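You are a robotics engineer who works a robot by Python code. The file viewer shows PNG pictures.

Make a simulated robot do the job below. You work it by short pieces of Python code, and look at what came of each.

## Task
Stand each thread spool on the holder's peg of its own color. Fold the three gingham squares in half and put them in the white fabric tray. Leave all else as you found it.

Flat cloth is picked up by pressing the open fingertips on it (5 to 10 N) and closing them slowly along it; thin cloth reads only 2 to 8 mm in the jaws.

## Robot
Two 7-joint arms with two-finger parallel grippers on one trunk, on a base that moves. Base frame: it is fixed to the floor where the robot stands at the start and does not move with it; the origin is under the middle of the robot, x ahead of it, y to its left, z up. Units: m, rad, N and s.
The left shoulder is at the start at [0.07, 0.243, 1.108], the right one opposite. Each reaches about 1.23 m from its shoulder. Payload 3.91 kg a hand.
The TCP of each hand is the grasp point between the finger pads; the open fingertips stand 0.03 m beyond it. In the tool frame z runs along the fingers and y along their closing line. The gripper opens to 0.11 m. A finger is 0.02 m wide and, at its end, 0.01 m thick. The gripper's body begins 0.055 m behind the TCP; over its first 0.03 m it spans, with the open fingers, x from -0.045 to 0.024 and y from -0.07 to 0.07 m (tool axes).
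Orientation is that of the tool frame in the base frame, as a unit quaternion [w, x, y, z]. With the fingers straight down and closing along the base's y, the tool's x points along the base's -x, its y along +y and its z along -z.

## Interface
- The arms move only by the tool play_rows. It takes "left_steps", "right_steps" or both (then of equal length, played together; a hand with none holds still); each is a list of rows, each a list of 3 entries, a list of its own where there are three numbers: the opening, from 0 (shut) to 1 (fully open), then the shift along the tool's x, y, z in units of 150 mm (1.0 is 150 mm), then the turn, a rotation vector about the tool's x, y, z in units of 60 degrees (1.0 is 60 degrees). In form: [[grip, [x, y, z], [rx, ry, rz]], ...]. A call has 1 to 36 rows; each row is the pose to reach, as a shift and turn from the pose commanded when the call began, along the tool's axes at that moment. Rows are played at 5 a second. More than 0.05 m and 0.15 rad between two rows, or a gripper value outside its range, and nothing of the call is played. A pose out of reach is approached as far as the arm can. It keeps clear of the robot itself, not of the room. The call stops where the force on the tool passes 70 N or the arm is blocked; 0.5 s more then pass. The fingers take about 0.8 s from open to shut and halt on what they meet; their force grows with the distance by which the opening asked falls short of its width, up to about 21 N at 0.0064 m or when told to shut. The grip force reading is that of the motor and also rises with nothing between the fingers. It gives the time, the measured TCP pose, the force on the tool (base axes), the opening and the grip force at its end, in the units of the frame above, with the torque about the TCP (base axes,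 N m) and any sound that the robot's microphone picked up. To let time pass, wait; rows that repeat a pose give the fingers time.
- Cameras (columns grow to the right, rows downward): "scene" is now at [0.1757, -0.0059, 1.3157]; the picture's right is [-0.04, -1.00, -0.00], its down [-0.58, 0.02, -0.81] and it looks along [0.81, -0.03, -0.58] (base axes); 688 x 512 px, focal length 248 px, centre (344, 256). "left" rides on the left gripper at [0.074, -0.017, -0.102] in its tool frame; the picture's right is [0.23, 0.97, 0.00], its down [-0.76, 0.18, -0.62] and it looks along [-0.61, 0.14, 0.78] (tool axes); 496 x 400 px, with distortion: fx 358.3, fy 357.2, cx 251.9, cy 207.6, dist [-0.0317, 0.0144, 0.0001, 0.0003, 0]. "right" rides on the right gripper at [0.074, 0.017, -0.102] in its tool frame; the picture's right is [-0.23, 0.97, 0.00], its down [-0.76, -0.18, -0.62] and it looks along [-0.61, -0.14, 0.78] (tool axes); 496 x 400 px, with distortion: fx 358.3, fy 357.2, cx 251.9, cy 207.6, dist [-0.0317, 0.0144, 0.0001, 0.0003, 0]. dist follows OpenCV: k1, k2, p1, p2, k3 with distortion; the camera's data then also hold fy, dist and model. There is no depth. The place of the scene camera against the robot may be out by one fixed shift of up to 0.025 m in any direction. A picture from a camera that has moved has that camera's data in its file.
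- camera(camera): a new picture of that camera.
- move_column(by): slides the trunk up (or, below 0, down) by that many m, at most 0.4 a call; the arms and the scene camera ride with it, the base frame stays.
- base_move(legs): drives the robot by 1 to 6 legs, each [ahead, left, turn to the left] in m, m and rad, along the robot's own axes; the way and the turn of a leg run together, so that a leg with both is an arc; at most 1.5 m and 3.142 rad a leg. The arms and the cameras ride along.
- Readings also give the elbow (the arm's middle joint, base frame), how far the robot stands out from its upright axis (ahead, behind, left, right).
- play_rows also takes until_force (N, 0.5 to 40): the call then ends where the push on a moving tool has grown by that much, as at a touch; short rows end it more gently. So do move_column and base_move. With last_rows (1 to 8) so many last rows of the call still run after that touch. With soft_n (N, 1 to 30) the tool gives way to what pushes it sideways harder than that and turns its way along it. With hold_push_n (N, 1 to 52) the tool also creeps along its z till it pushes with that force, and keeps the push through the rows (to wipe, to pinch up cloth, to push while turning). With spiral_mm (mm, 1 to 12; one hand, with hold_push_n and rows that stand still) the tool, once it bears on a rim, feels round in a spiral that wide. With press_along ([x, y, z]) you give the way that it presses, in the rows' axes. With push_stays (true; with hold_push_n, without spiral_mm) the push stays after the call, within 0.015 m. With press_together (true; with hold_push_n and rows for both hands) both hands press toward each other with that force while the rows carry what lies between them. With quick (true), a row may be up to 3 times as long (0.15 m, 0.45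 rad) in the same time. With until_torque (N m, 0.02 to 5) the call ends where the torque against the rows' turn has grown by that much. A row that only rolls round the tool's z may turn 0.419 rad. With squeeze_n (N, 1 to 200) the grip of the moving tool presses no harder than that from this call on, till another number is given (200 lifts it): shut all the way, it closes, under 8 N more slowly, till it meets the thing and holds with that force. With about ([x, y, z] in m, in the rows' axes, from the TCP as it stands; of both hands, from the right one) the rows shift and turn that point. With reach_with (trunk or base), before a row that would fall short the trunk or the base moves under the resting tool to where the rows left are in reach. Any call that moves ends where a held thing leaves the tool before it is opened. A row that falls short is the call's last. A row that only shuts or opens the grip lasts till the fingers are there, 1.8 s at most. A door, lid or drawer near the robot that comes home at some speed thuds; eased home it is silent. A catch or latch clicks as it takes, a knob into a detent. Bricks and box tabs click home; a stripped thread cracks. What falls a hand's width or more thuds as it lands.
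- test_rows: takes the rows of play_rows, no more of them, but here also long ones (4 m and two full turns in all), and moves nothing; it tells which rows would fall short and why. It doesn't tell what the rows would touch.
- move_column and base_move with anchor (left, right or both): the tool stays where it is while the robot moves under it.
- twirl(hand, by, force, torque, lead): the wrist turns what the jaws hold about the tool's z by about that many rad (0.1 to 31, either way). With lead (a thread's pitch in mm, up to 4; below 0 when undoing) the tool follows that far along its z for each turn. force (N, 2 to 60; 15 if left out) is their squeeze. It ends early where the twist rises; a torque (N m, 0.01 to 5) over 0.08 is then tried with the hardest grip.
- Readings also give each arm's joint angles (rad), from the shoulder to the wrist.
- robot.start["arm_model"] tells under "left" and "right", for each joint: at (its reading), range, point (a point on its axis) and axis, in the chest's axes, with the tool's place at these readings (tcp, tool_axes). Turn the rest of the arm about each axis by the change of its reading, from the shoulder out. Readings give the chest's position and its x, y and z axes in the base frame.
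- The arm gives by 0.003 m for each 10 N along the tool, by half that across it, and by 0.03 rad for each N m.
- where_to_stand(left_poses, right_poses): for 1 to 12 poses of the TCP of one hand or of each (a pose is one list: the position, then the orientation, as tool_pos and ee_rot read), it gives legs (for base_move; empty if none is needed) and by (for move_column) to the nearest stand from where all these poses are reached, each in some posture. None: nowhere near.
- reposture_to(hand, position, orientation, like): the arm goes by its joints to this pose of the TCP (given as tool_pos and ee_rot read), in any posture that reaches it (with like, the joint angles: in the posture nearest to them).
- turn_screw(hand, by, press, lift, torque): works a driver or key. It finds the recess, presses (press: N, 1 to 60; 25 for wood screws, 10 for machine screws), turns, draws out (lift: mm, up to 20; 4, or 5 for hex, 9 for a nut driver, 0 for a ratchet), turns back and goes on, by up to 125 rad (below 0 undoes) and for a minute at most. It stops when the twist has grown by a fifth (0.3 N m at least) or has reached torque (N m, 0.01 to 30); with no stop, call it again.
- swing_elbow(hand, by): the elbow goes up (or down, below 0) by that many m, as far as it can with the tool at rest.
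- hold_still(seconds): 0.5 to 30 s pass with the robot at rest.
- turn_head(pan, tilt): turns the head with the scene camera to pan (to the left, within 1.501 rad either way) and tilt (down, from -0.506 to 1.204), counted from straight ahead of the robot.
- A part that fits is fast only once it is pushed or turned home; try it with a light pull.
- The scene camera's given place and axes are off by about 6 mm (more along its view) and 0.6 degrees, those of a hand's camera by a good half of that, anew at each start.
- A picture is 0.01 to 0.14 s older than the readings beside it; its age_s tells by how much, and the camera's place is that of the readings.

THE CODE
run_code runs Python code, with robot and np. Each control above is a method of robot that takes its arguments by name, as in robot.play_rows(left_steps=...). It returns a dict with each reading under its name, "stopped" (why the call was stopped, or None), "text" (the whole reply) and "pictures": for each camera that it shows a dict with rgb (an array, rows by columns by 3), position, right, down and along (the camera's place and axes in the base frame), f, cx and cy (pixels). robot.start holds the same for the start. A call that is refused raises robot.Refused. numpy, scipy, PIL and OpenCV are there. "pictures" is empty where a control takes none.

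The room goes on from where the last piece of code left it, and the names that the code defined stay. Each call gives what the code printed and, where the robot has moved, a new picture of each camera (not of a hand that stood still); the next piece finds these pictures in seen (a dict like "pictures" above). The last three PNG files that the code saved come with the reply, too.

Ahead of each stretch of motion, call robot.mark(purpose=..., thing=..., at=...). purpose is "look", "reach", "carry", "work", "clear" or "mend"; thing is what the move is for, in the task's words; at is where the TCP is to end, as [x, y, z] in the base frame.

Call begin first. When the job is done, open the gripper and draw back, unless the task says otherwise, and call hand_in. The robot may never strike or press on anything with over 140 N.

Request:
begin()

```text
The code runs in /workdir/runs/start0.
clock: 0.0
left_tool_pos: [0.882, 0.2484, 0.9839]
left_ee_rot: [0.0, 0.0, 1.0, 0.001]
left_ft_force: [0.0, 0.0, 0.0]
left_ft_torque: [0.0, 0.0, 0.0]
left_gripper_width: 0.11
left_grip_force: 0.0
left_joint angles: [1.562, 0.73, -1.417, 1.524, 1.55, -1.712, 0.792]
left_elbow: [0.498, 0.5751, 1.11]
right_tool_pos: [0.6564, -0.3594, 1.0128]
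right_ee_rot: [0.0, 0.0, 1.0, 0.0]
right_ft_force: [0.0, 0.0, 0.0]
right_ft_torque: [0.0, 0.0, 0.0]
right_gripper_width: 0.11
right_grip_force: 0.1
right_joint angles: [1.676, 1.169, -1.487, 2.072, -1.456, 1.703, -2.231]
right_elbow: [0.314, -0.726, 1.137]
trunk travel left (down, up): [-0.553, 0.387]
robot x, y, heading: [-0.0007, -0.0021, -0.002]
stands out: [0.94, 0.27, 0.66, 0.81]
chest position: [0.0106, -0.0013, 1.1075]
chest axes: [[1.0, 0.0001, -0.0096], [-0.0001, 1.0, 0.0011], [0.0096, -0.0011, 1.0]]
head pan, tilt: [-0.04, 0.613]
at 0 s; pictures: scene, right, left
```

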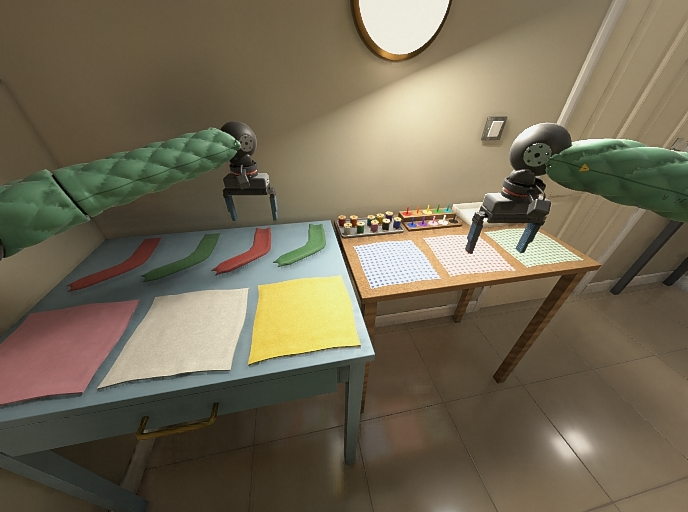

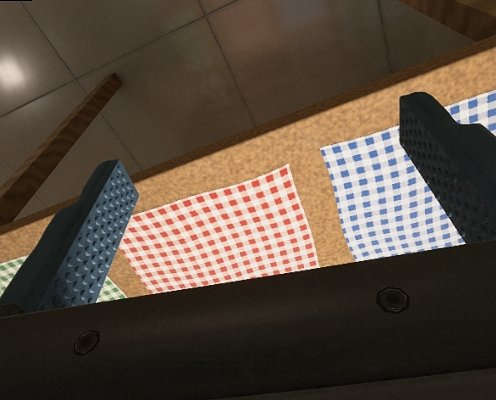

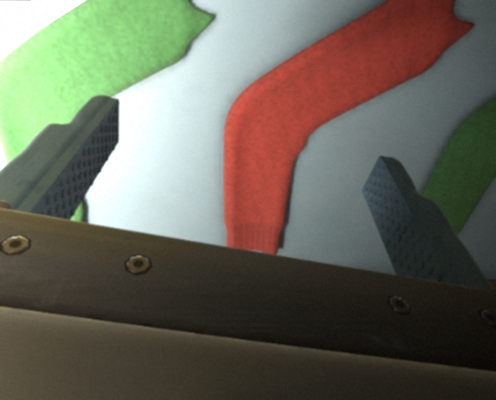

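```python
import numpy as np, cv2
from PIL import Image
S=robot.start
print(S.keys())
for k,v in S['pictures'].items():
    print(k,{a:b for a,b in v.items() if a!='rgb'})
print(S['arm_model'])
def crop(p,box,s,name):
    im=Image.fromarray(p['rgb']).crop(box); im=im.resize((im.width*s,im.height*s),Image.BICUBIC); im.save(name)
crop(S['pictures']['scene'],(320,180,620,320),4,'a.png')
crop(S['pictures']['scene'],(330,195,480,250),8,'b.png')
```

```text
dict_keys(['stopped', 'text', 'clock', 'left_tool_pos', 'left_ee_rot', 'left_ft_force', 'left_ft_torque', 'left_gripper_width', 'left_grip_force', 'left_joint angles', 'left_elbow', 'right_tool_pos', 'right_ee_rot', 'right_ft_force', 'right_ft_torque', 'right_gripper_width', 'right_grip_force', 'right_joint angles', 'right_elbow', 'trunk travel left (down, up)', 'robot x, y, heading', 'stands out', 'chest position', 'chest axes', 'head pan, tilt', 'pictures', 'arm_model'])
scene {'position': array([ 0.1757, -0.0059,  1.3157]), 'right': array([-3.920e-02, -9.992e-01, -8.000e-04]), 'down': array([-0.5822,  0.0235, -0.8127]), 'along': array([ 0.8121, -0.0314, -0.5826]), 'f': 248.3, 'cx': 344.0, 'cy': 256.0, 'age_s': 0.09}
right {'position': array([ 0.5829, -0.3418,  1.1153]), 'right': array([2.277e-01, 9.738e-01, 7.000e-04]), 'down': array([ 0.7613, -0.1784,  0.6233]), 'along': array([ 0.6071, -0.1414, -0.7819]), 'f': 358.3, 'cx': 251.9, 'cy': 207.6, 'fy': 357.2, 'dist': array([-0.0317,  0.0144,  0.0001,  0.0003,  0.    ]), 'model': 'radial', 'age_s': 0.077}
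left {'position': array([0.8071, 0.2307, 1.0851]), 'right': array([-0.2275,  0.9738,  0.0021]), 'down': array([0.7614, 0.1765, 0.6237]), 'along': array([ 0.607 ,  0.1434, -0.7816]), 'f': 358.3, 'cx': 251.9, 'cy': 207.6, 'fy': 357.2, 'dist': array([-0.0317,  0.0144,  0.0001,  0.0003,  0.    ]), 'model': 'radial', 'age_s': 0.103}
{'left': {'at': [1.56172, 0.72867, -1.41738, 1.52332, 1.55038, -1.71182, 0.79255], 'range': [[-1.15192, 2.96706], [-0.40143, 2.56563], [-2.56563, 2.56563], [0.03491, 2.51327], [-2.86234, 2.86234], [-2.00713, 2.00713], [-3.00197, 3.00197]], 'point': [[0.0594, 0.1571, 0.0011], [0.0594, 0.2438, 0.001], [0.1804, 0.3518, 0.001], [0.4873, 0.5765, 0.0066], [0.6244, 0.49, 0.0308], [0.8596, 0.2508, 0.0831], [0.8606, 0.2507, 0.0281]], 'axis': [[0.0, -1.0, 0.0011], [-0.0005, 0.0011, 1.0], [-0.746, -0.6659, 0.0004], [0.1023, -0.1152, -0.9881], [-0.6927, 0.7047, -0.1538], [-0.7117, -0.7023, -0.0125], [-0.0183, 0.0008, 0.9998]], 'slides': [False, False, False, False, False, False, False], 'tcp': [0.863, 0.2506, -0.1069], 'tool_axes': [[-0.9998, -0.0005, -0.0183], [-0.0005, 1.0, -0.0008], [0.0183, -0.0008, -0.9998]]}, 'right': {'at': [1.67499, 1.16989, -1.4865, 2.07153, -1.45543, 1.70431, -2.23018], 'range': [[-1.15192, 2.96706], [-0.40143, 2.56563], [-2.56563, 2.56563], [0.03491, 2.51327], [-2.86234, 2.86234], [-2.00713, 2.00713], [-3.00197, 3.00197]], 'point': [[0.0594, -0.1546, 0.0015], [0.0594, -0.2412, 0.0016], [0.1223, -0.3906, 0.009], [0.3026, -0.7247, 0.0331], [0.4279, -0.6226, 0.0607], [0.6333, -0.3567, 0.1091], [0.6343, -0.3568, 0.0541]], 'axis': [[0.0, -1.0, 0.0011], [0.1135, -0.0011, -0.9935], [0.3878, -0.9206, 0.0454], [-0.1902, -0.0318, 0.9812], [0.605, 0.7833, 0.1427], [-0.7899, 0.613, -0.016], [0.0185, -0.0021, -0.9998]], 'slides': [False, False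, False, False, False, False, False], 'tcp': [0.6368, -0.3571, -0.0809], 'tool_axes': [[-0.9998, 0.0004, -0.0185], [0.0005, 1.0, -0.0021], [0.0185, -0.0021, -0.9998]]}}
at 0 s; pictures: a.png, b.png
```

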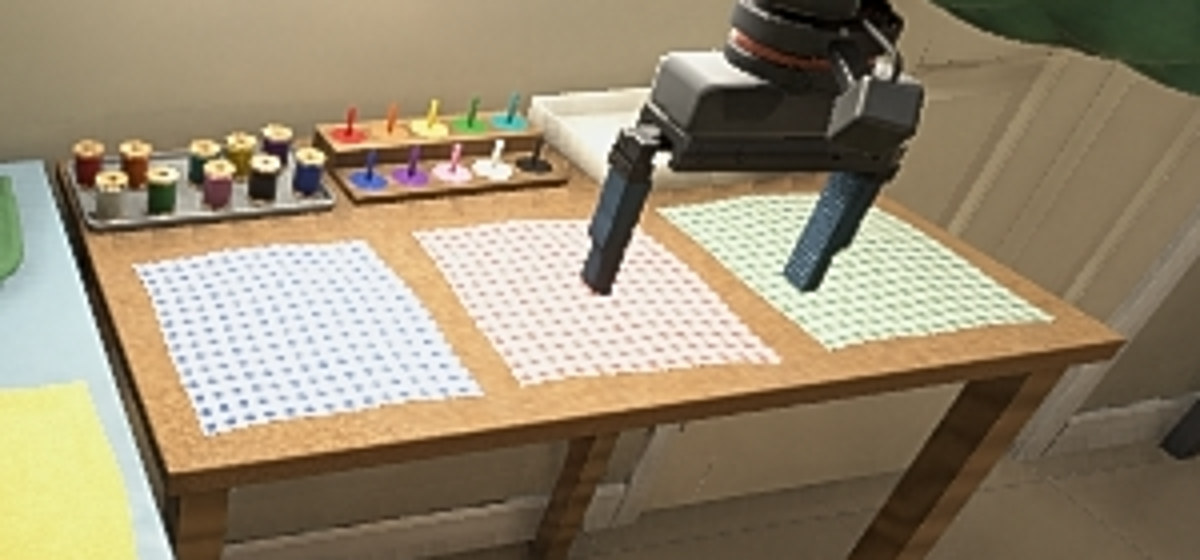

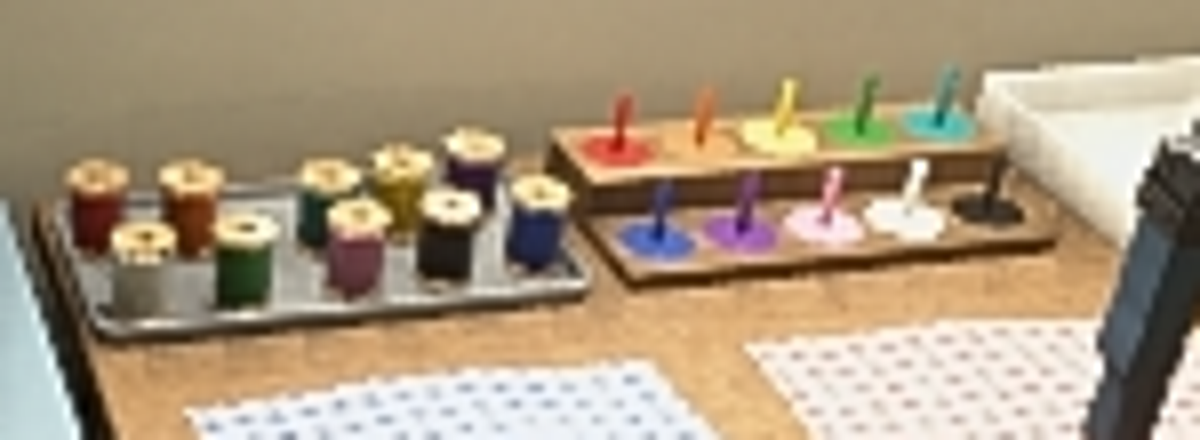

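```python
from scipy.spatial.transform import Rotation as Rot
def ray(p,u,v):
    if 'dist' in p:
        K=np.array([[p['f'],0,p['cx']],[0,p['fy'],p['cy']],[0,0,1]])
        x,y=cv2.undistortPoints(np.array([[[u,v]]],float),K,np.array(p['dist']))[0,0]
    else:
        x,y=(u-p['cx'])/p['f'],(v-p['cy'])/p['f']
    d=p['along']+x*p['right']+y*p['down']
    return np.array(p['position']),d/np.linalg.norm(d)
def onz(p,u,v,z):
    o,d=ray(p,u,v); return o+d*(z-o[2])/d[2]
def tri(obs):
    A=np.zeros((3,3));b=np.zeros(3)
    rs=[ray(*o) for o in obs]
    for o,d in rs:
        M=np.eye(3)-np.outer(d,d);A+=M;b+=M@o
    X=np.linalg.solve(A,b)
    return X,[np.linalg.norm(np.cross(X-o,d)) for o,d in rs]
def proj(p,X):
    X=np.atleast_2d(X)-p['position']
    c=np.stack([X@p['right'],X@p['down'],X@p['along']],1)
    x,y=c[:,0]/c[:,2],c[:,1]/c[:,2]
    if 'dist' in p:
        k1,k2,p1,p2,k3=p['dist'];r2=x*x+y*y;g=1+k1*r2+k2*r2*r2
        x,y=x*g+2*p1*x*y+p2*(r2+2*x*x),y*g+p1*(r2+2*y*y)+2*p2*x*y
    return np.stack([p['cx']+p['f']*x,p['cy']+p.get('fy',p['f'])*y],1)
np.set_printoptions(precision=4,suppress=True,linewidth=150)
s0=S['pictures']['scene'];r0=S['pictures']['right'];l0=S['pictures']['left']
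print(tri([(s0,450,275.5),(r0,289,164)]))
print(tri([(s0,440.3,278),(r0,320,148)]))
z=0.75
def c4(u,v): return (320+u/4-.5,180+v/4-.5)
def c8(u,v): return (330+u/8-.5,195+v/8-.5)
for z in (0.72,0.75):
  print(z)
  for n,uv in dict(tnl=(170,473),tnr=(1125,340),tfl=(55,165),bnl=(205,435),bnr=(483,394),bfl=(135,266),bfr=(363,240),rnl=(522,384),rnr=(782,360),rfl=(414,233),gnl=(832,350),gnr=(1052,319),gfl=(657,210)).items():
    print(n,onz(s0,*c4(*uv),z))
```

```text
(array([ 0.7592, -0.3527,  0.821 ]), [np.float64(0.00830384823366955), np.float64(0.008303848233669676)])
(array([ 0.7516, -0.3212,  0.8176]), [np.float64(0.007296814093286842), np.float64(0.007296814093286703)])
0.72
tnl [ 0.7648 -0.0886  0.72  ]
tnr [ 0.9082 -1.0426  0.72  ]
tfl [1.3187 0.005  0.72  ]
bnl [ 0.8095 -0.1236  0.72  ]
bnr [ 0.8536 -0.3849  0.72  ]
bfl [ 1.0793 -0.0813  0.72  ]
bfr [ 1.1223 -0.3434  0.72  ]
rnl [ 0.8662 -0.426   0.72  ]
rnr [ 0.8912 -0.6879  0.72  ]
rfl [ 1.135  -0.4056  0.72  ]
gnl [ 0.9043 -0.7455  0.72  ]
gnr [ 0.9447 -0.9996  0.72  ]
gfl [ 1.175  -0.7097  0.72  ]
0.75
tnl [ 0.7352 -0.0845  0.75  ]
tnr [ 0.8713 -0.9904  0.75  ]
tfl [1.2612 0.0044 0.75  ]
bnl [ 0.7776 -0.1177  0.75  ]
bnr [ 0.8195 -0.3658  0.75  ]
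bfl [ 1.0338 -0.0775  0.75  ]
bfr [ 1.0747 -0.3264  0.75  ]
rnl [ 0.8314 -0.4048  0.75  ]
rnr [ 0.8551 -0.6536  0.75  ]
rfl [ 1.0867 -0.3855  0.75  ]
gnl [ 0.8676 -0.7083  0.75  ]
gnr [ 0.906  -0.9495  0.75  ]
gfl [ 1.1247 -0.6743  0.75  ]
at 0 s; pictures: none, as the robot has not moved
```

```python
for tcp in (S['left_tool_pos'],S['right_tool_pos']):
    for sy in (1,-1):
        X=np.array(tcp)+[0,sy*0.06,-0.03]; print(X,proj(s0,X))
def cropg(p,box,s,name,pts=None,step=10):
    rgb=p['rgb'] if isinstance(p,dict) else p
    im=np.array(Image.fromarray(rgb).crop(box).resize(((box[2]-box[0])*s,(box[3]-box[1])*s),Image.BICUBIC))
    for u in range((box[0]//step+1)*step,box[2],step):
        x=int((u+.5-box[0])*s);cv2.line(im,(x,0),(x,8),(0,255,255),1);cv2.putText(im,str(u),(x-12,20),0,0.38,(0,255,255),1)
    for v in range((box[1]//step+1)*step,box[3],step):
        y=int((v+.5-box[1])*s);cv2.line(im,(0,y),(8,y),(0,255,255),1);cv2.putText(im,str(v),(10,y+4),0,0.38,(0,255,255),1)
    if pts is not None:
        for u,v in pts: cv2.drawMarker(im,(int((u+.5-box[0])*s),int((v+.5-box[1])*s)),(255,0,255),cv2.MARKER_CROSS,9,1)
    Image.fromarray(im).save(name)
pp=[proj(s0,np.array(t)+[0,sy*0.06,-0.03])[0] for t in (S['left_tool_pos'],S['right_tool_pos']) for sy in (1,-1)]
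cropg(s0,(210,160,300,235),10,'a.png',pp)
cropg(s0,(450,190,560,270),10,'b.png',pp)
```

```text
[0.882  0.3084 0.9539] [[234.5347 220.8031]]
[0.882  0.1884 0.9539] [[273.319  220.0738]]
[ 0.6564 -0.2994  0.9828] [[458.9123 249.2175]]
[ 0.6564 -0.4194  0.9828] [[508.0313 248.088 ]]
at 0 s; pictures: a.png, b.png
```

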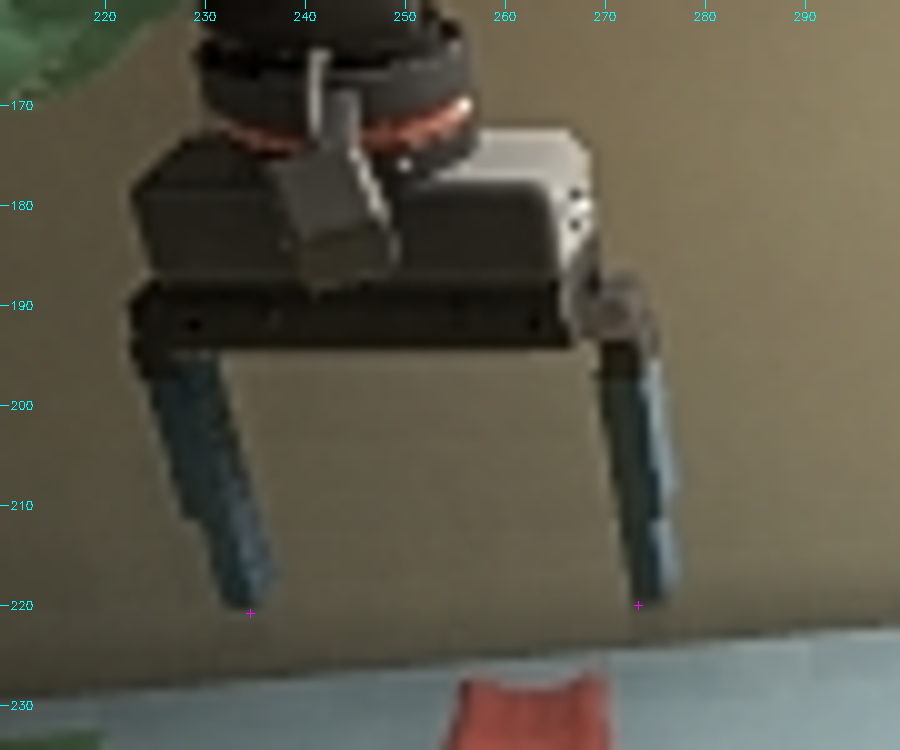

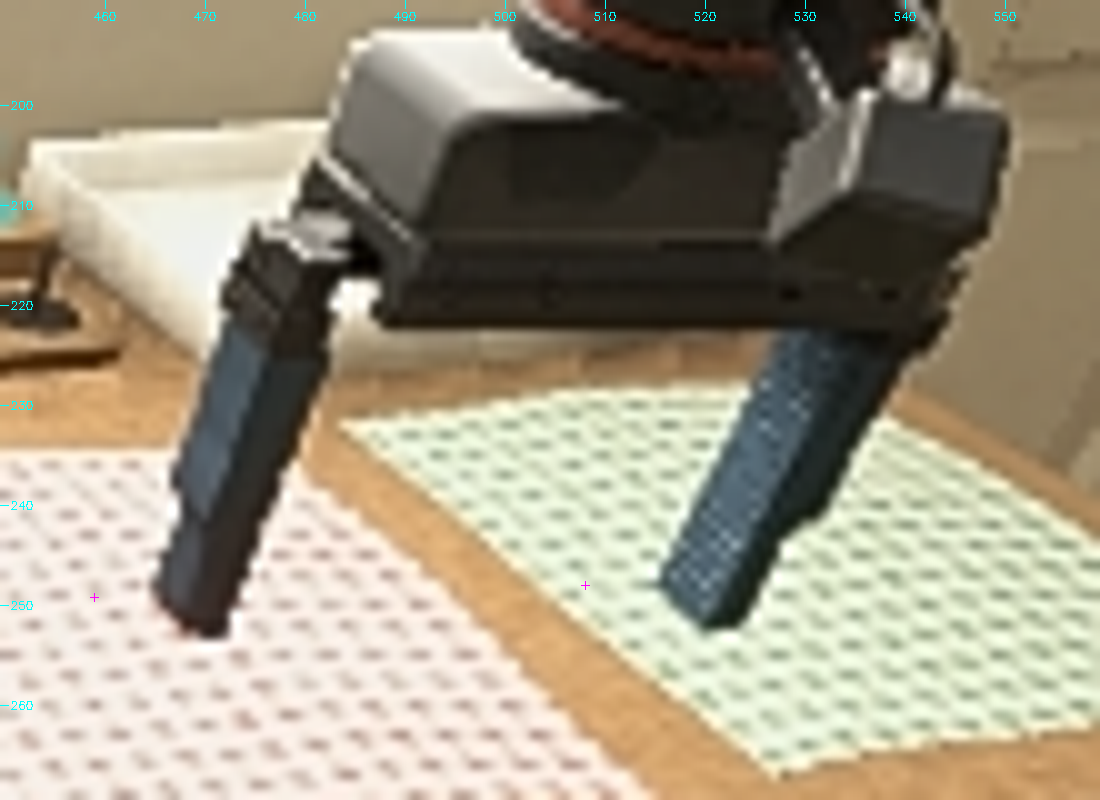

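```python
from scipy.optimize import least_squares
Xs=[np.array(t)+[0,sy*0.06,-0.03] for t in (S['left_tool_pos'],S['right_tool_pos']) for sy in (1,-1)]
uv=np.array([(233.7,219.5),(274.5,219.3),(468.8,251.2),(519.8,250.3)])
def adj(p,x):
    q=dict(p);B=np.stack([p['right'],p['down'],p['along']],1)
    q['position']=p['position']+x[:3]
    B2=B@Rot.from_rotvec(x[3:6]).as_matrix()
    q['right'],q['down'],q['along']=B2.T
    return q
def res(x):
    q=adj(s0,x)
    r=list(((proj(q,Xs)-uv)/0.6).ravel())
    r+=list(x[:3]/0.018)+list(x[3:6]/0.007)
    for a,b in (((450,275.5),(289,164)),((440.3,278),(320,148))):
        P=onz(r0,*b,x[6]); r+=list((proj(q,P)[0]-a)/1.0)
    return r
f=least_squares(res,[0,0,0,0,0,0,0.8]);print(f.x,f.fun)
sx=f.x[:6].copy(); s0c=adj(s0,sx); zt=f.x[6]
for n,uv_ in dict(tnl=(170,473),tnr=(1125,340),tfl=(55,165),bnl=(205,435),bnr=(483,394),bfl=(135,266),bfr=(363,240),rnl=(522,384),rnr=(782,360),rfl=(414,233),gnl=(832,350),gnr=(1052,319),gfl=(657,210)).items():
    print(n,onz(s0c,*c4(*uv_),zt))
for n,(u,v),h in [('red',(98,178),.045),('orange',(190,178),.045),('white',(143,240),.045),('green',(245,230),.045),('teal',(330,175),.045),('yellow',(402,160),.045),('purple',(473,143),.045),('pink',(358,214),.045),('black',(450,205),.045),('blue',(540,190),.045),('pred',(617,150),.035),('pteal',(940,124),.035),('pblue',(657,240),.012),('pblack',(988,210),.012),('tray fl',(985,73),.04),('leg',(0,0),0)]:
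    print(n,onz(s0c,*c8(u,v),zt+h))
print('floor',onz(s0c,497,382,0),onz(s0c,458,321,0),onz(s0c,350,463,0))
for z in (0.8,0.85): print('blue table',onz(s0c,375,354,z),onz(s0c,331,221,z),onz(s0c,0,421,z))
```

```text
[ 0.0247  0.0103 -0.0115 -0.0029  0.0019 -0.0061  0.8054] [ 0.498   0.385  -0.4638 -0.1192 -0.2907 -0.2351  0.0758 -0.1998  1.3729  0.5695 -0.6373 -0.4131  0.2683 -0.8683 -0.1556  0.1906  0.4664  0.2809]
tnl [ 0.6912 -0.0667  0.8054]
tnr [ 0.818  -0.8712  0.8054]
tfl [1.1502 0.0124 0.8054]
bnl [ 0.7287 -0.0959  0.8054]
bnr [ 0.7673 -0.3149  0.8054]
bfl [ 0.9526 -0.0599  0.8054]
bfr [ 0.9909 -0.2791  0.8054]
rnl [ 0.7781 -0.3494  0.8054]
rnr [ 0.801  -0.5703  0.8054]
rfl [ 1.002  -0.3314  0.8054]
gnl [ 0.8124 -0.6189  0.8054]
gnr [ 0.8483 -0.8343  0.8054]
gfl [ 1.0384 -0.5873  0.8054]
red [ 1.0977 -0.0224  0.8504]
orange [ 1.0965 -0.0684  0.8504]
white [ 1.0328 -0.0418  0.8504]
green [ 1.0414 -0.0911  0.8504]
teal [ 1.0979 -0.139   0.8504]
yellow [ 1.1136 -0.1778  0.8504]
purple [ 1.1321 -0.2176  0.8504]
pink [ 1.0561 -0.1474  0.8504]
black [ 1.0642 -0.1937  0.8504]
blue [ 1.0788 -0.2412  0.8504]
pred [ 1.1424 -0.2968  0.8404]
pteal [ 1.1691 -0.4793  0.8404]
pblue [ 1.0861 -0.3072  0.8174]
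pblack [ 1.1137 -0.4896  0.8174]
tray fl [ 1.2232 -0.5241  0.8454]
leg [1.4429 0.0313 0.8054]
floor [ 0.8447 -0.8361 -0.    ] [ 1.2509 -0.7954  0.    ] [ 0.5334 -0.0399  0.    ]
blue table [ 0.5209 -0.0799  0.8   ] [1.1585 0.0222 0.8   ] [0.4114 0.6119 0.8   ]
blue table [ 0.4892 -0.0715  0.85  ] [1.0635 0.0204 0.85  ] [0.3905 0.5516 0.85  ]
at 0 s; pictures: none, as the robot has not moved
```

```python
cropg(s0,(350,170,688,400),3,'a.png',None,20)
T0=np.array([0.691,-0.067,0]);yaw=0.157
A=np.array([np.cos(yaw),np.sin(yaw),0]);B=np.array([-np.sin(yaw),np.cos(yaw),0]);Z=np.array([0,0,1.])
def toT(P): P=np.array(P)-T0; return np.array([P@A,P@B,P[2]])
def frT(a,b,z): return T0+a*A+b*B+z*Z
for uv_ in [(400,323),(440,317),(480,310),(560,299),(613,292),(664,284),(687,280)]:
    print(uv_,toT(onz(s0c,*uv_,0)))
print(robot.where_to_stand.__doc__)
```

```text
(400, 323) [ 0.496  -0.4239  0.    ]
(440, 317) [ 0.4927 -0.7068  0.    ]
(480, 310) [ 0.4973 -1.0106  0.    ]
(560, 299) [ 0.4815 -1.6517  0.    ]
(613, 292) [ 0.4676 -2.1113  0.    ]
(664, 284) [ 0.4647 -2.6023  0.    ]
(687, 280) [ 0.467  -2.8433  0.    ]
None
at 0 s; pictures: a.png
```

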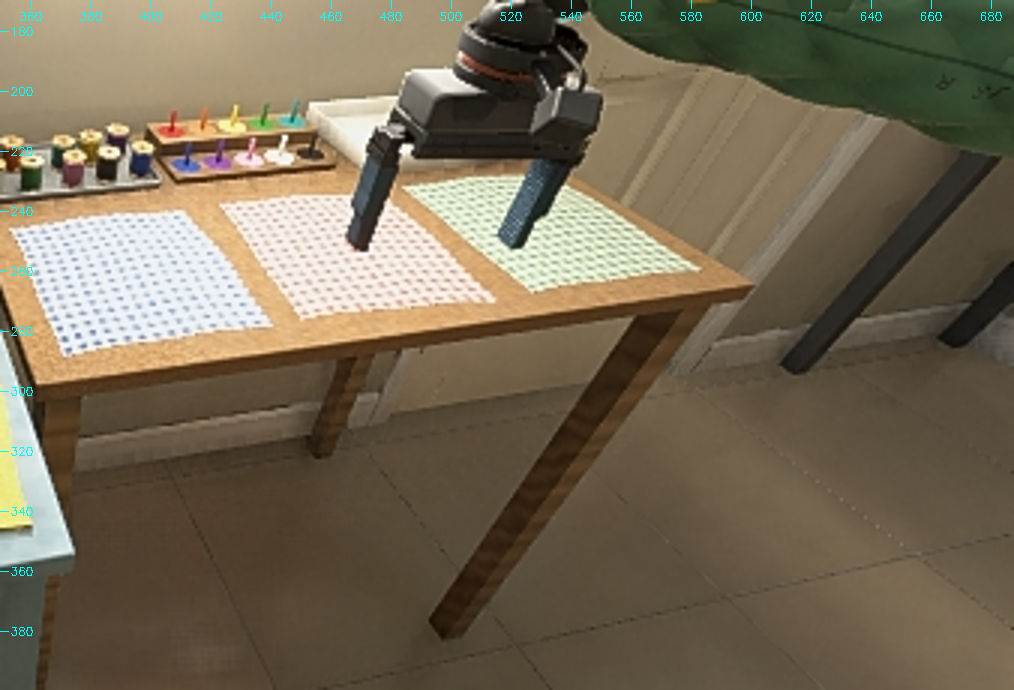

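```python
from scipy.interpolate import PchipInterpolator
ST={'last':S}
def qR(q): return Rot.from_quat([q[1],q[2],q[3],q[0]])
def upd(r,quiet=False):
    ST['last']={**ST['last'],**r}
    if not quiet:
        print('stopped:',r.get('stopped'),'t',r.get('clock'))
        for h in ('left','right'):
            if h+'_tool_pos' in r:
                print(' ',h,'T',toT(r[h+'_tool_pos']),'F',r.get(h+'_ft_force'),'w',r.get(h+'_gripper_width'),'gf',r.get(h+'_grip_force'))
    return r
def pose(h):
    L=ST['last']; return np.array(L[h+'_tool_pos'],float),qR(L[h+'_ee_rot'])
D0=Rot.from_matrix(np.diag([-1.,1,-1]))
def down(psi=0,pitch=0,roll=0):
    # psi: yaw from table axes; pitch>0: fingers point ahead (+a); roll>0: fingers point left(+b)
    return Rot.from_rotvec([0,0,yaw])*Rot.from_rotvec([roll,0,0])*Rot.from_rotvec([0,-pitch,0])*Rot.from_rotvec([0,0,psi])*D0
GR={'left':1.0,'right':1.0}
def plan(h,wps,v=0.042,w=0.125,n=None,start=None):
    # wps: list of (pos, R or None, grip or None[, speed scale])
    p0,R0=start if start is not None else pose(h)
    P=[p0];Q=[np.zeros(3)];G=[GR[h]];t=[0]
    for wp in wps:
        p,R,g=wp[:3];k=wp[3] if len(wp)>3 else 1
        q=Q[-1] if R is None else (R0.inv()*R).as_rotvec()
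        c=max(np.linalg.norm(p-P[-1])/v,np.linalg.norm(q-Q[-1])/w,0.3)/k
        P.append(np.array(p));Q.append(q);G.append(G[-1] if g is None else g);t.append(t[-1]+c)
    t=np.array(t);Y=np.hstack([np.array(P),np.array(Q),np.array(G)[:,None]])
    f=PchipInterpolator(t,Y,axis=0)
    N=n or int(np.ceil(t[-1]))+2
    while True:
        wt=np.ones(N)
        if N>=4: wt[0]=0.5;wt[-1]=0.35;wt[-2]=0.75
        s=np.cumsum(wt)/wt.sum()*t[-1]
        y=f(np.minimum(s,t[-1]));yy=np.vstack([Y[:1],y])
        d=np.linalg.norm(np.diff(yy[:,:3],axis=0),axis=1).max();a=np.linalg.norm(np.diff(yy[:,3:6],axis=0),axis=1).max()
        if (d<0.049 and a<0.147) or n: break
        N+=1
    return [[float(np.clip(r[6],0,1)),(R0.inv().apply(r[:3]-p0)/0.15).tolist(),(r[3:6]/(np.pi/3)).tolist()] for r in y]
def play(h,rows,quiet=False,**kw):
    r=robot.play_rows(**{h+'_steps':rows},**kw);GR[h]=rows[-1][0];return upd(r,quiet)
def go(h,wps,v=0.042,quiet=False,**kw):
    return play(h,plan(h,wps,v),quiet,**kw)
def T(a,b,z): return frT(a,b,z)
robot.mark(purpose='reach',thing='thread spools',at=T(0.31,-0.15,1.0).tolist())
r=go('left',[(np.array([0.73,0.27,1.0]),None,1.0)])
def leg(p0,th0,p1,th1):
    d=np.array(p1[:2])-p0[:2];dt=th1-th0;m=th0+dt/2
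    k=1 if abs(dt)<1e-6 else (dt/2)/np.sin(dt/2)
    return [float(k*(d[0]*np.cos(m)+d[1]*np.sin(m))),float(k*(-d[0]*np.sin(m)+d[1]*np.cos(m))),float(dt)]
xy=np.array(r['robot x, y, heading'])
legs=[leg(xy,xy[2],T(-0.64,-0.22,0),yaw),leg(T(-0.64,-0.22,0),yaw,T(-0.42,-0.42,0),yaw)]
print(legs)
r=upd(robot.base_move(legs=legs));print(r['text'])
```

```text
stopped: None t 2.3
  left T [0.0903 0.3278 1.0005] F [0.0, -0.1, 0.0] w 0.11 gf 0.0
  right T [-0.0796 -0.2829  1.0132] F [0.2, 0.0, -0.2] w 0.11 gf 0.0
[[0.06415962150850016, -0.3887992800863965, 0.159], [0.22000000000000008, -0.19999999999999993, 0.0]]
stopped: None t 7.0
  left T [ 0.3111 -0.1336  1.0007] F [0.1, -0.4, -0.3] w 0.11 gf 0.1
  right T [ 0.246  -0.7639  1.012 ] F [0.4, -0.1, 0.0] w 0.11 gf 0.1
clock: 7.0
left_tool_pos: [1.0192, -0.1503, 1.0007]
left_ee_rot: [-0.002, -0.085, 0.996, 0.002]
left_ft_force: [0.1, -0.4, -0.3]
left_ft_torque: [0.05, -0.01, 0.0]
left_gripper_width: 0.11
left_grip_force: 0.1
left_joint angles: [1.55, 0.948, -1.368, 1.93, 1.618, -1.745, 0.984]
left_elbow: [0.644, 0.183, 1.108]
right_tool_pos: [1.0534, -0.783, 1.012]
right_ee_rot: [-0.002, -0.084, 0.996, 0.001]
right_ft_force: [0.4, -0.1, 0.0]
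right_ft_torque: [0.0, 0.04, 0.0]
right_gripper_width: 0.11
right_grip_force: 0.1
right_joint angles: [1.676, 1.169, -1.485, 2.072, -1.454, 1.705, -2.229]
right_elbow: [0.776, -1.201, 1.137]
trunk travel left (down, up): [-0.553, 0.387]
robot x, y, heading: [0.3454, -0.5425, 0.167]
stands out: [0.79, 0.27, 0.75, 0.81]
chest position: [0.3574, -0.5387, 1.1073]
chest axes: [[0.9858, 0.1677, -0.0106], [-0.1677, 0.9858, 0.0026], [0.0109, -0.0007, 0.9999]]
head pan, tilt: [-0.04, 0.613]
at 7 s; pictures: scene, right, left
```

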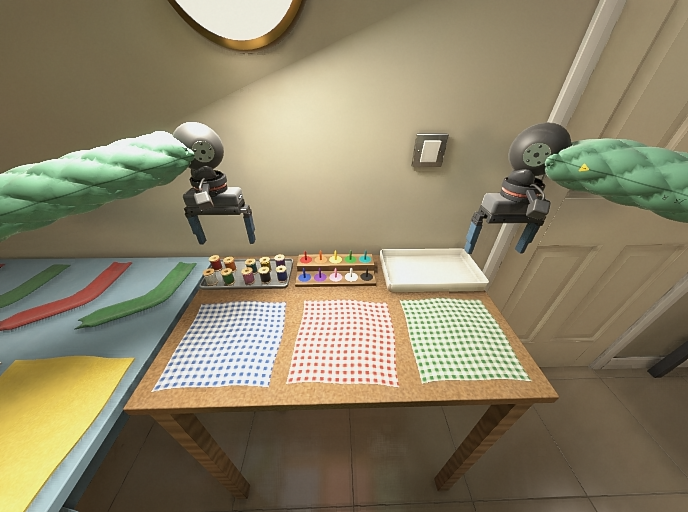

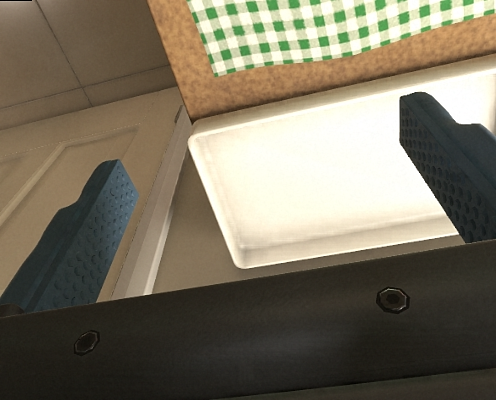

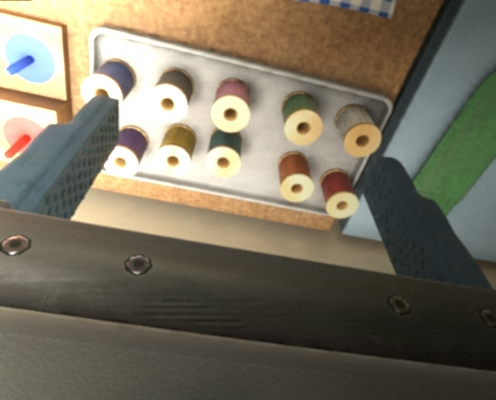

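```python
P1=dict(seen); s1=P1['scene'];l1=P1['left'];r1=P1['right']
s1_raw=s1
print({k:v for k,v in s1.items() if k!='rgb'})
cropg(s1,(190,235,390,300),6,'a.png')
cropg(l1,(0,0,400,240),3,'b.png',None,20)
cropg(s1,(370,230,520,310),7,'c.png')
```

```text
{'position': array([ 0.5212, -0.5159,  1.3153]), 'right': array([ 0.1286, -0.9917, -0.0021]), 'down': array([-0.5789, -0.0733, -0.8121]), 'along': array([ 0.8052,  0.1057, -0.5835]), 'f': 248.3, 'cx': 344.0, 'cy': 256.0, 'age_s': 0.098}
at 7 s; pictures: a.png, b.png, c.png
```

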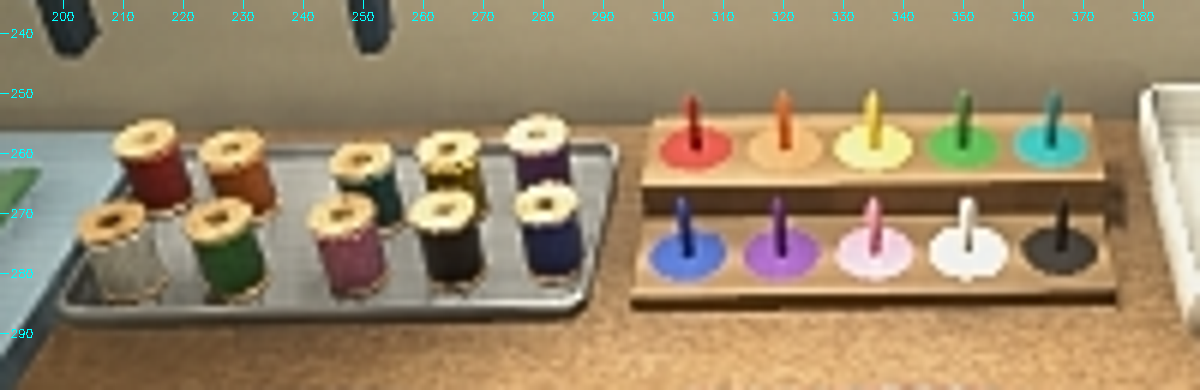

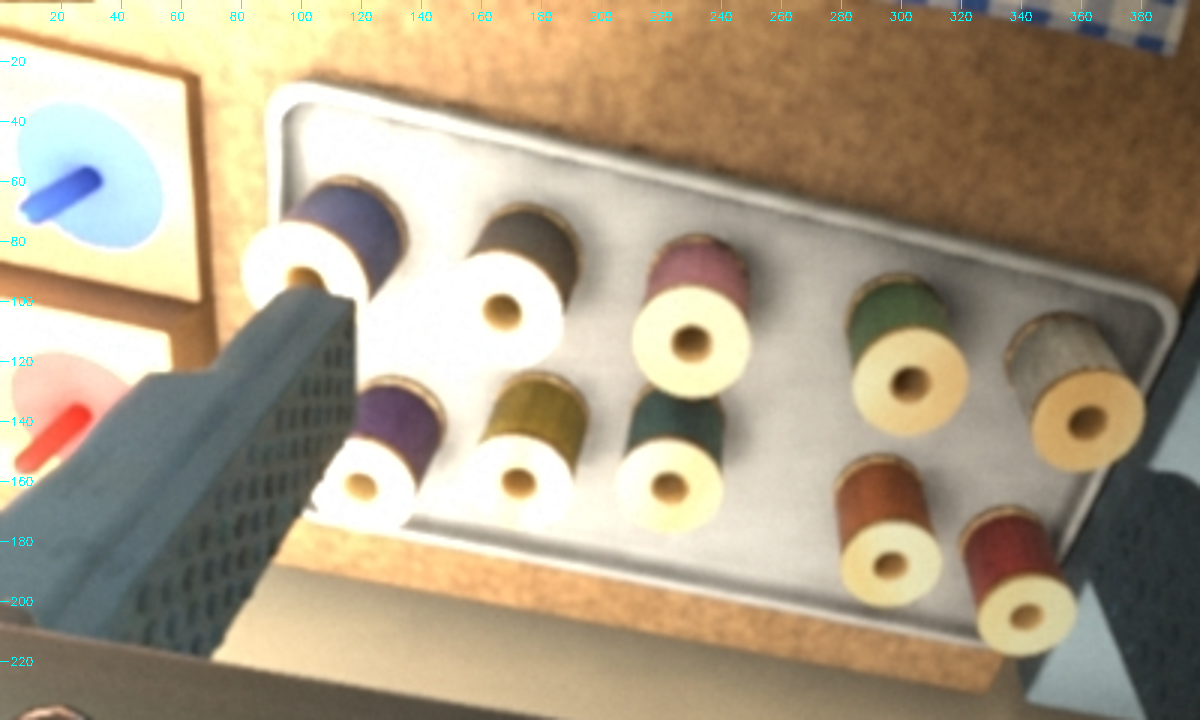

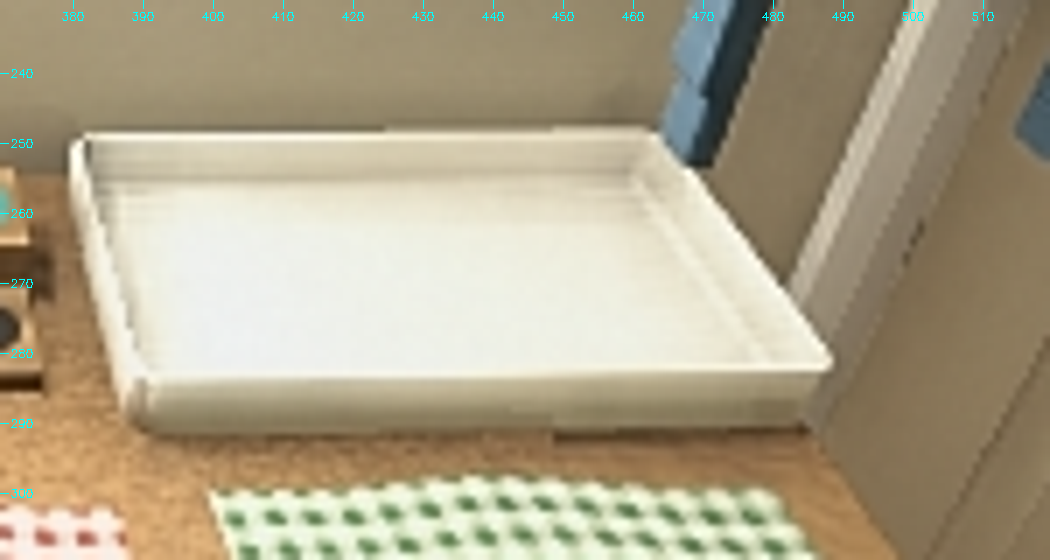

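```python
def adjc(p,x):
    q=dict(p);Bm=np.stack([p['right'],p['down'],p['along']],1)
    q['position']=p['position']+Bm@x[:3]
    q['right'],q['down'],q['along']=(Bm@Rot.from_rotvec(x[3:6]).as_matrix()).T
    return q
def cz(x,y,box,s): return np.array([box[0]+(x+.5)/s-.5,box[1]+(y+.5)/s-.5])
names=['red','orange','teal','yellow','purple','white','green','pink','black','blue']
L1=dict(black=(502,311),pink=(692,343),green=(910,383),white=(1087,423),purple=(361,486),yellow=(519,483),teal=(670,487),orange=(889,565),red=(1026,616),blue=(304,281))
S1=dict(red=(149,138),orange=(231,148),teal=(362,160),yellow=(449,149),purple=(539,133),white=(111,221),green=(219,218),pink=(341,215),black=(443,209),blue=(548,204))
S0=dict(red=(98,178),orange=(190,178),white=(143,240),green=(245,230),teal=(330,175),yellow=(402,160),purple=(473,143),pink=(358,214),black=(450,205),blue=(540,190))
obs=[]
for n in names:
    obs+= [('s_'+n,'left',l1,cz(*L1[n],(0,0),3),0.5),('s_'+n,'scene',s1,cz(*S1[n],(190,235),6),0.4),('s_'+n,'scene',s0,cz(*S0[n],(330,195),8),0.8)]
obs+=[('b_blue','left',l1,cz(90,178,(0,0),3),1),('b_blue','scene',s1,cz(687,255,(190,235),6),.5),('b_red','left',l1,cz(78,416,(0,0),3),1),('b_red','scene',s1,cz(695,148,(190,235),6),.5),
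 ('t_blue','left',l1,cz(30,214,(0,0),3),1),('t_blue','scene',s1,cz(682,200,(190,235),6),.7),('t_red','left',l1,cz(25,465,(0,0),3),1),('t_red','scene',s1,cz(692,96,(190,235),6),.7),
 ('c_rnl','right',r0,(289,164),1),('c_rnl','scene',s0,(450,275.5),.8),('c_rnl','scene',s1,(287,382),.8),
 ('c_bnr','right',r0,(320,148),1),('c_bnr','scene',s0,(440.3,278),.8),('c_bnr','scene',s1,(269.5,386),.8),
 ('c_gfr','right',r1,(215,77),1),('c_gfr','scene',s1,(481,299.5),.8),
 ('c_bfl','left',l1,(391,18),1),('c_bfl','scene',s1,(201,304),.8),('c_bfl','scene',s0,c4(135,266),.8),
 ('tr_nr','right',r1,(189,138),1.5),('tr_nr','scene',s1,(488,281.5),.8),('tr_fr','right',r1,(237,267),1.5),('tr_fr','scene',s1,(463,248.3),.8)]
fix=[(s0,X,u) for X,u in zip(Xs,uv)]
Lr=ST['last'];pL,RL=pose('left')
fix+=[(s1,pL+RL.apply([0,0.06,0.03]),(201,242.3)),(s1,pL+RL.apply([0,-0.06,0.03]),(251.3,242.3))]
keys=sorted({o[0] for o in obs})
X0={k:tri([(adjc(o[2],np.zeros(6)),*o[3]) for o in obs if o[0]==k])[0] for k in keys}
def res(x):
    C=dict(scene=x[:6],left=x[6:12],right=x[12:18]);X=dict(zip(keys,x[18:].reshape(-1,3)));r=[]
    for k,c,p,u,s in obs: r+=list((proj(adjc(p,C[c]),X[k])[0]-u)/s)
    for p,P,u in fix: r+=list((proj(adjc(p,C['scene']),P)[0]-u)/0.7)
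    r+=list(x[:3]/0.018)+list(x[3:6]/0.007)+list(x[6:9]/0.002)+list(x[9:12]/0.004)+list(x[12:15]/0.002)+list(x[15:18]/0.004)
    zs=np.array([X['s_'+n][2] for n in names]);r+=list((zs-zs.mean())/0.0005)
    zs=np.array([X[k][2] for k in keys if k[0]=='c']);r+=list((zs-zs.mean())/0.001)
    return np.array(r)
f=least_squares(res,np.concatenate([np.zeros(18)]+[X0[k] for k in keys]));print(f.x[:18],np.sqrt((f.fun**2).mean()),abs(f.fun).max())
CAL=dict(scene=f.x[:6],left=f.x[6:12],right=f.x[12:18]);XX=dict(zip(keys,f.x[18:].reshape(-1,3)))
for k in keys: print(k,toT(XX[k]))
s1c=adjc(s1,CAL['scene']);l1c=adjc(l1,CAL['left']);r1c=adjc(r1,CAL['right'])
zs=XX['s_pink'][2]
print('dia',np.linalg.norm(onz(l1c,*cz(633,340,(0,0),3),zs)-onz(l1c,*cz(751,345,(0,0),3),zs)),'hole',np.linalg.norm(onz(l1c,*cz(672,342,(0,0),3),zs)-onz(l1c,*cz(712,344,(0,0),3),zs)))
```

```text
[-0.0136 -0.0046  0.028  -0.0033  0.0057 -0.007  -0.0009  0.0034 -0.0011 -0.0035 -0.0021 -0.0011 -0.0025  0.0028  0.001  -0.0042 -0.0039 -0.0001] 0.49666335876295664 1.7000829739383663
b_blue [ 0.3611 -0.3037  0.8115]
b_red [ 0.4209 -0.3039  0.8346]
c_bfl [ 0.268  -0.0339  0.7984]
c_bnr [ 0.0431 -0.2635  0.7979]
c_gfr [ 0.2711 -0.8059  0.798 ]
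c_rnl [ 0.0493 -0.2983  0.7981]
s_black [ 0.3577 -0.189   0.8449]
s_blue [ 0.3614 -0.2379  0.8448]
s_green [ 0.3524 -0.0827  0.8449]
s_orange [ 0.4099 -0.0695  0.8449]
s_pink [ 0.3549 -0.1407  0.8449]
s_purple [ 0.419  -0.223   0.8449]
s_red [ 0.4185 -0.0226  0.8449]
s_teal [ 0.3987 -0.1381  0.8449]
s_white [ 0.3521 -0.0322  0.8448]
s_yellow [ 0.4075 -0.1796  0.8448]
t_blue [ 0.36   -0.3024  0.8444]
t_red [ 0.4197 -0.3032  0.8645]
tr_fr [ 0.4892 -0.84    0.8228]
tr_nr [ 0.3105 -0.8383  0.8266]
dia 0.030276363814111258 hole 0.010266835280882618
at 7 s; pictures: none, as the robot has not moved
```

```python
s0c=adjc(s0,CAL['scene'])
cropg(s0,(470,105,520,150),14,'a.png');cropg(s1,(400,122,460,176),12,'b.png')
for uv_ in [(545,367),(590,367),(640,367)]: print('floor',toT(onz(s1c,*uv_,0)))
for uv_ in [(400,323),(440,317),(480,310),(560,299)]: print(uv_,toT(onz(s0c,*uv_,0)))
for uv_ in [(124,409),(557,398),(210,257),(376,255)]: print('table',toT(onz(s1c,*uv_,0.797)))
for uv_ in [(290,188),(328,228)]: print('table far',toT(onz(l1c,*uv_,0.797)))
PEG={}
for n,x in zip(['red','orange','yellow','green','teal'],[695,785,874,963,1051]):
    PEG[n]=onz(s1c,*cz(x,146.5,(190,235),6),0.8346);print(n,toT(PEG[n]))
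for n,x in zip(['blue','purple','pink','white','black'],[687,781,875,968,1061]):
    PEG[n]=onz(s1c,*cz(x,253,(190,235),6),0.8115);print(n,toT(PEG[n]))
cropg(s1,(165,115,275,250),7,'c.png')
```

```text
floor [ 0.5128 -1.5528  0.    ]
floor [ 0.5066 -1.805   0.    ]
floor [ 0.4997 -2.0861  0.    ]
(400, 323) [ 0.4945 -0.4279  0.    ]
(440, 317) [ 0.491  -0.7112  0.    ]
(480, 310) [ 0.4955 -1.0159  0.    ]
(560, 299) [ 0.4795 -1.6602  0.    ]
table [ 0.0074 -0.003   0.797 ]
table [ 0.006  -0.8296  0.797 ]
table [0.4893 0.0328 0.797 ]
table [ 0.4903 -0.5396  0.797 ]
table far [ 0.4429 -0.0606  0.797 ]
table far [ 0.4869 -0.0006  0.797 ]
red [ 0.4207 -0.3034  0.8346]
orange [ 0.4198 -0.3507  0.8346]
yellow [ 0.4189 -0.3975  0.8346]
green [ 0.418  -0.4445  0.8346]
teal [ 0.4171 -0.4909  0.8346]
blue [ 0.3618 -0.3031  0.8115]
purple [ 0.3609 -0.3504  0.8115]
pink [ 0.3599 -0.3977  0.8115]
white [ 0.3589 -0.4446  0.8115]
black [ 0.358  -0.4916  0.8115]
at 7 s; pictures: a.png, b.png, c.png
```

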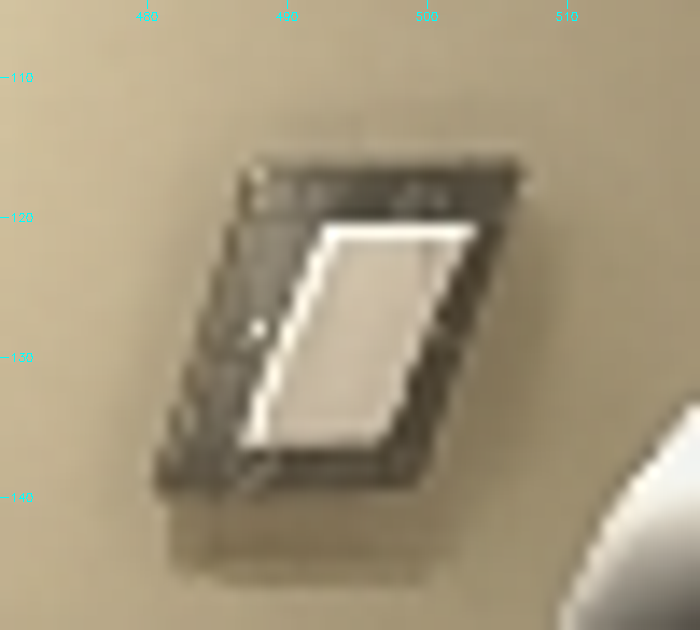

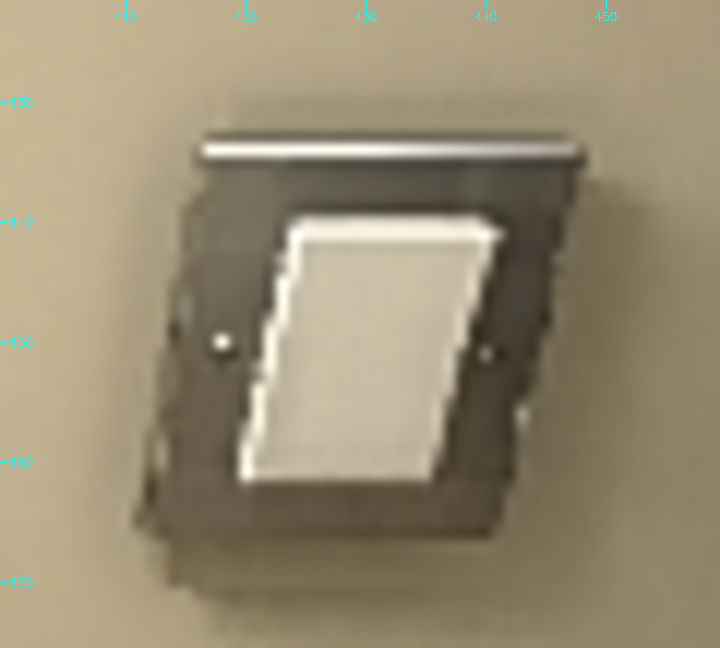

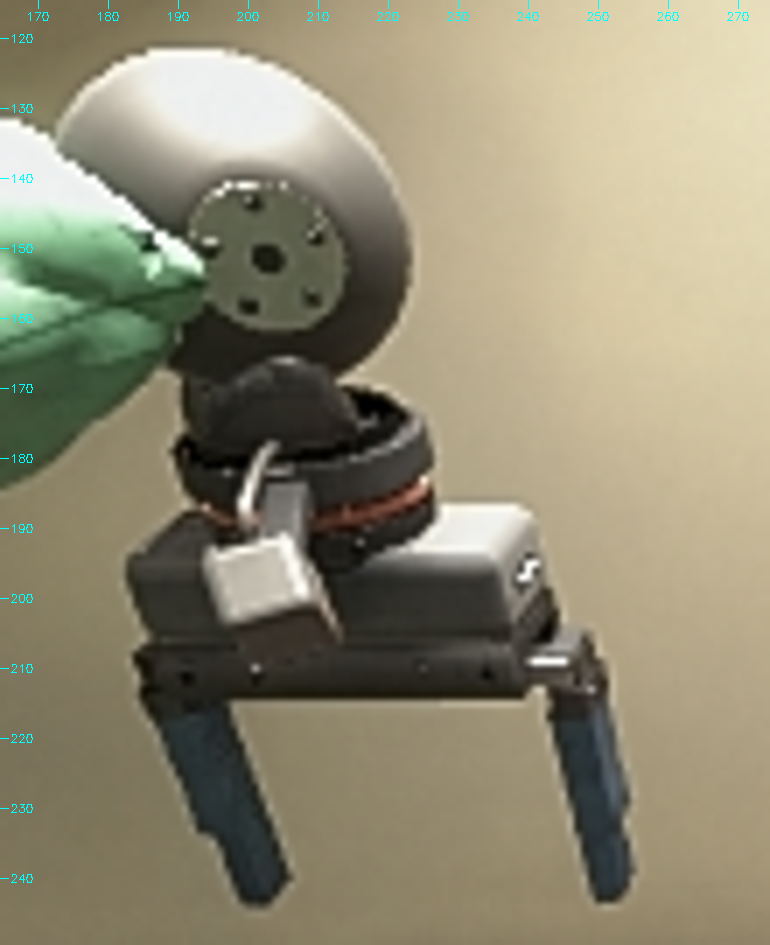

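```python
for a,b in [((520,162),(583,158)),((415,487),(493,535)),((160,490),(143,530)),((245,445),(243,480))]:
    X,e=tri([(s0c,*cz(*a,(470,105),14)),(s1c,*cz(*b,(400,122),12))]);print(toT(X),e)
SP={n:XX['s_'+n].copy() for n in names}
def fclear(c,others,psi,op=0.040,th=0.011):
    yv=np.array([-np.sin(psi),np.cos(psi)]);xv=np.array([np.cos(psi),np.sin(psi)]);m=1
    for o in others:
        d=toT(o)[:2]-toT(c)[:2];r_=abs(d@yv);t_=abs(d@xv)
        dr=max(op/2-r_,r_-op/2-th,0);dt=max(t_-0.01,0);m=min(m,np.hypot(dr,dt)-0.015)
    return m
for psi in (0,30,-30,45,-45,90):
    ps=np.radians(psi)
    print(psi,{n:round(1000*fclear(SP[n],[SP[m] for m in names if m!=n],ps)) for n in names},round(1000*fclear(PEG['pink'],[PEG[m] for m in names if m!='pink'],ps)))
```

```text
[ 0.4978 -0.6996  1.1813] [np.float64(0.0013442813653406634), np.float64(0.0013442813653406576)]
[ 0.4935 -0.6974  1.0996] [np.float64(0.000470061830864981), np.float64(0.0004700618308649465)]
[ 0.4973 -0.6156  1.1001] [np.float64(0.00013529354662099094), np.float64(0.000135293546621155)]
[ 0.4933 -0.6359  1.1124] [np.float64(0.0002540506137670997), np.float64(0.00025405061376745734)]
0 {'red': 1, 'orange': 1, 'teal': -4, 'yellow': -4, 'purple': -2, 'white': 5, 'green': 5, 'pink': 2, 'black': 2, 'blue': 3} 1
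30 {'red': 7, 'orange': 7, 'teal': -5, 'yellow': -5, 'purple': -3, 'white': 5, 'green': 5, 'pink': 2, 'black': 2, 'blue': 2} 2
-30 {'red': 0, 'orange': 0, 'teal': 3, 'yellow': 3, 'purple': 7, 'white': 5, 'green': 5, 'pink': 4, 'black': 4, 'blue': 5} 1
45 {'red': 14, 'orange': 14, 'teal': -1, 'yellow': -1, 'purple': 0, 'white': 11, 'green': 11, 'pink': 8, 'black': 8, 'blue': 8} 9
-45 {'red': 4, 'orange': 4, 'teal': 4, 'yellow': 6, 'purple': 14, 'white': 11, 'green': 11, 'pink': 4, 'black': 6, 'blue': 12} 8
90 {'red': 20, 'orange': 12, 'teal': -2, 'yellow': 4, 'purple': 12, 'white': 20, 'green': 12, 'pink': -2, 'black': 4, 'blue': 12} 13
at 7 s; pictures: none, as the robot has not moved
```

```python
def circ(C,r,n=90): 
    t=np.linspace(0,2*np.pi,n,endpoint=False);return C+np.stack([r*np.cos(t),r*np.sin(t),0*t],1)
for h_ in (0.04,0.045,0.05):
    print(h_,[ (proj(l1c,circ(SP[n]-h_*Z,0.015))[:,1].min()+.5)*3-.5 for n in ('pink','green','orange','yellow')],'obs 234 272 453 370')
RS=down(np.radians(-90))
tgt=SP['blue'].copy();tgt[2]=0.925
rows=plan('left',[(tgt,RS,0.42)])
print(robot.test_rows(left_steps=rows)['text'][:600])
robot.mark(purpose='reach',thing='blue thread spool',at=tgt.tolist())
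r=play('left',rows);print(r['left_joint angles'],r['left_elbow'])
```

```text
0.04 [np.float64(232.20554187819124), np.float64(271.9609393038007), np.float64(453.6525807618369), np.float64(371.2705573626772)] obs 234 272 453 370
0.045 [np.float64(226.24469198242213), np.float64(265.62197017428485), np.float64(445.8915179768252), np.float64(364.0900425543397)] obs 234 272 453 370
0.05 [np.float64(220.4381979443932), np.float64(259.4433754489292), np.float64(438.30553968470986), np.float64(357.0804221154652)] obs 234 272 453 370
every row is in reach
stopped: None t 10.4
  left T [ 0.3607 -0.2371  0.9256] F [0.0, -0.2, 0.2] w 0.0479 gf 0.0
  right T [ 0.245  -0.7627  1.0129] F [0.0, 0.1, -0.1] w 0.11 gf 0.2
[1.482, 0.744, -1.422, 1.808, 1.522, -1.662, -0.531] [0.732, 0.118, 1.075]
at 10 s; pictures: scene, left
```

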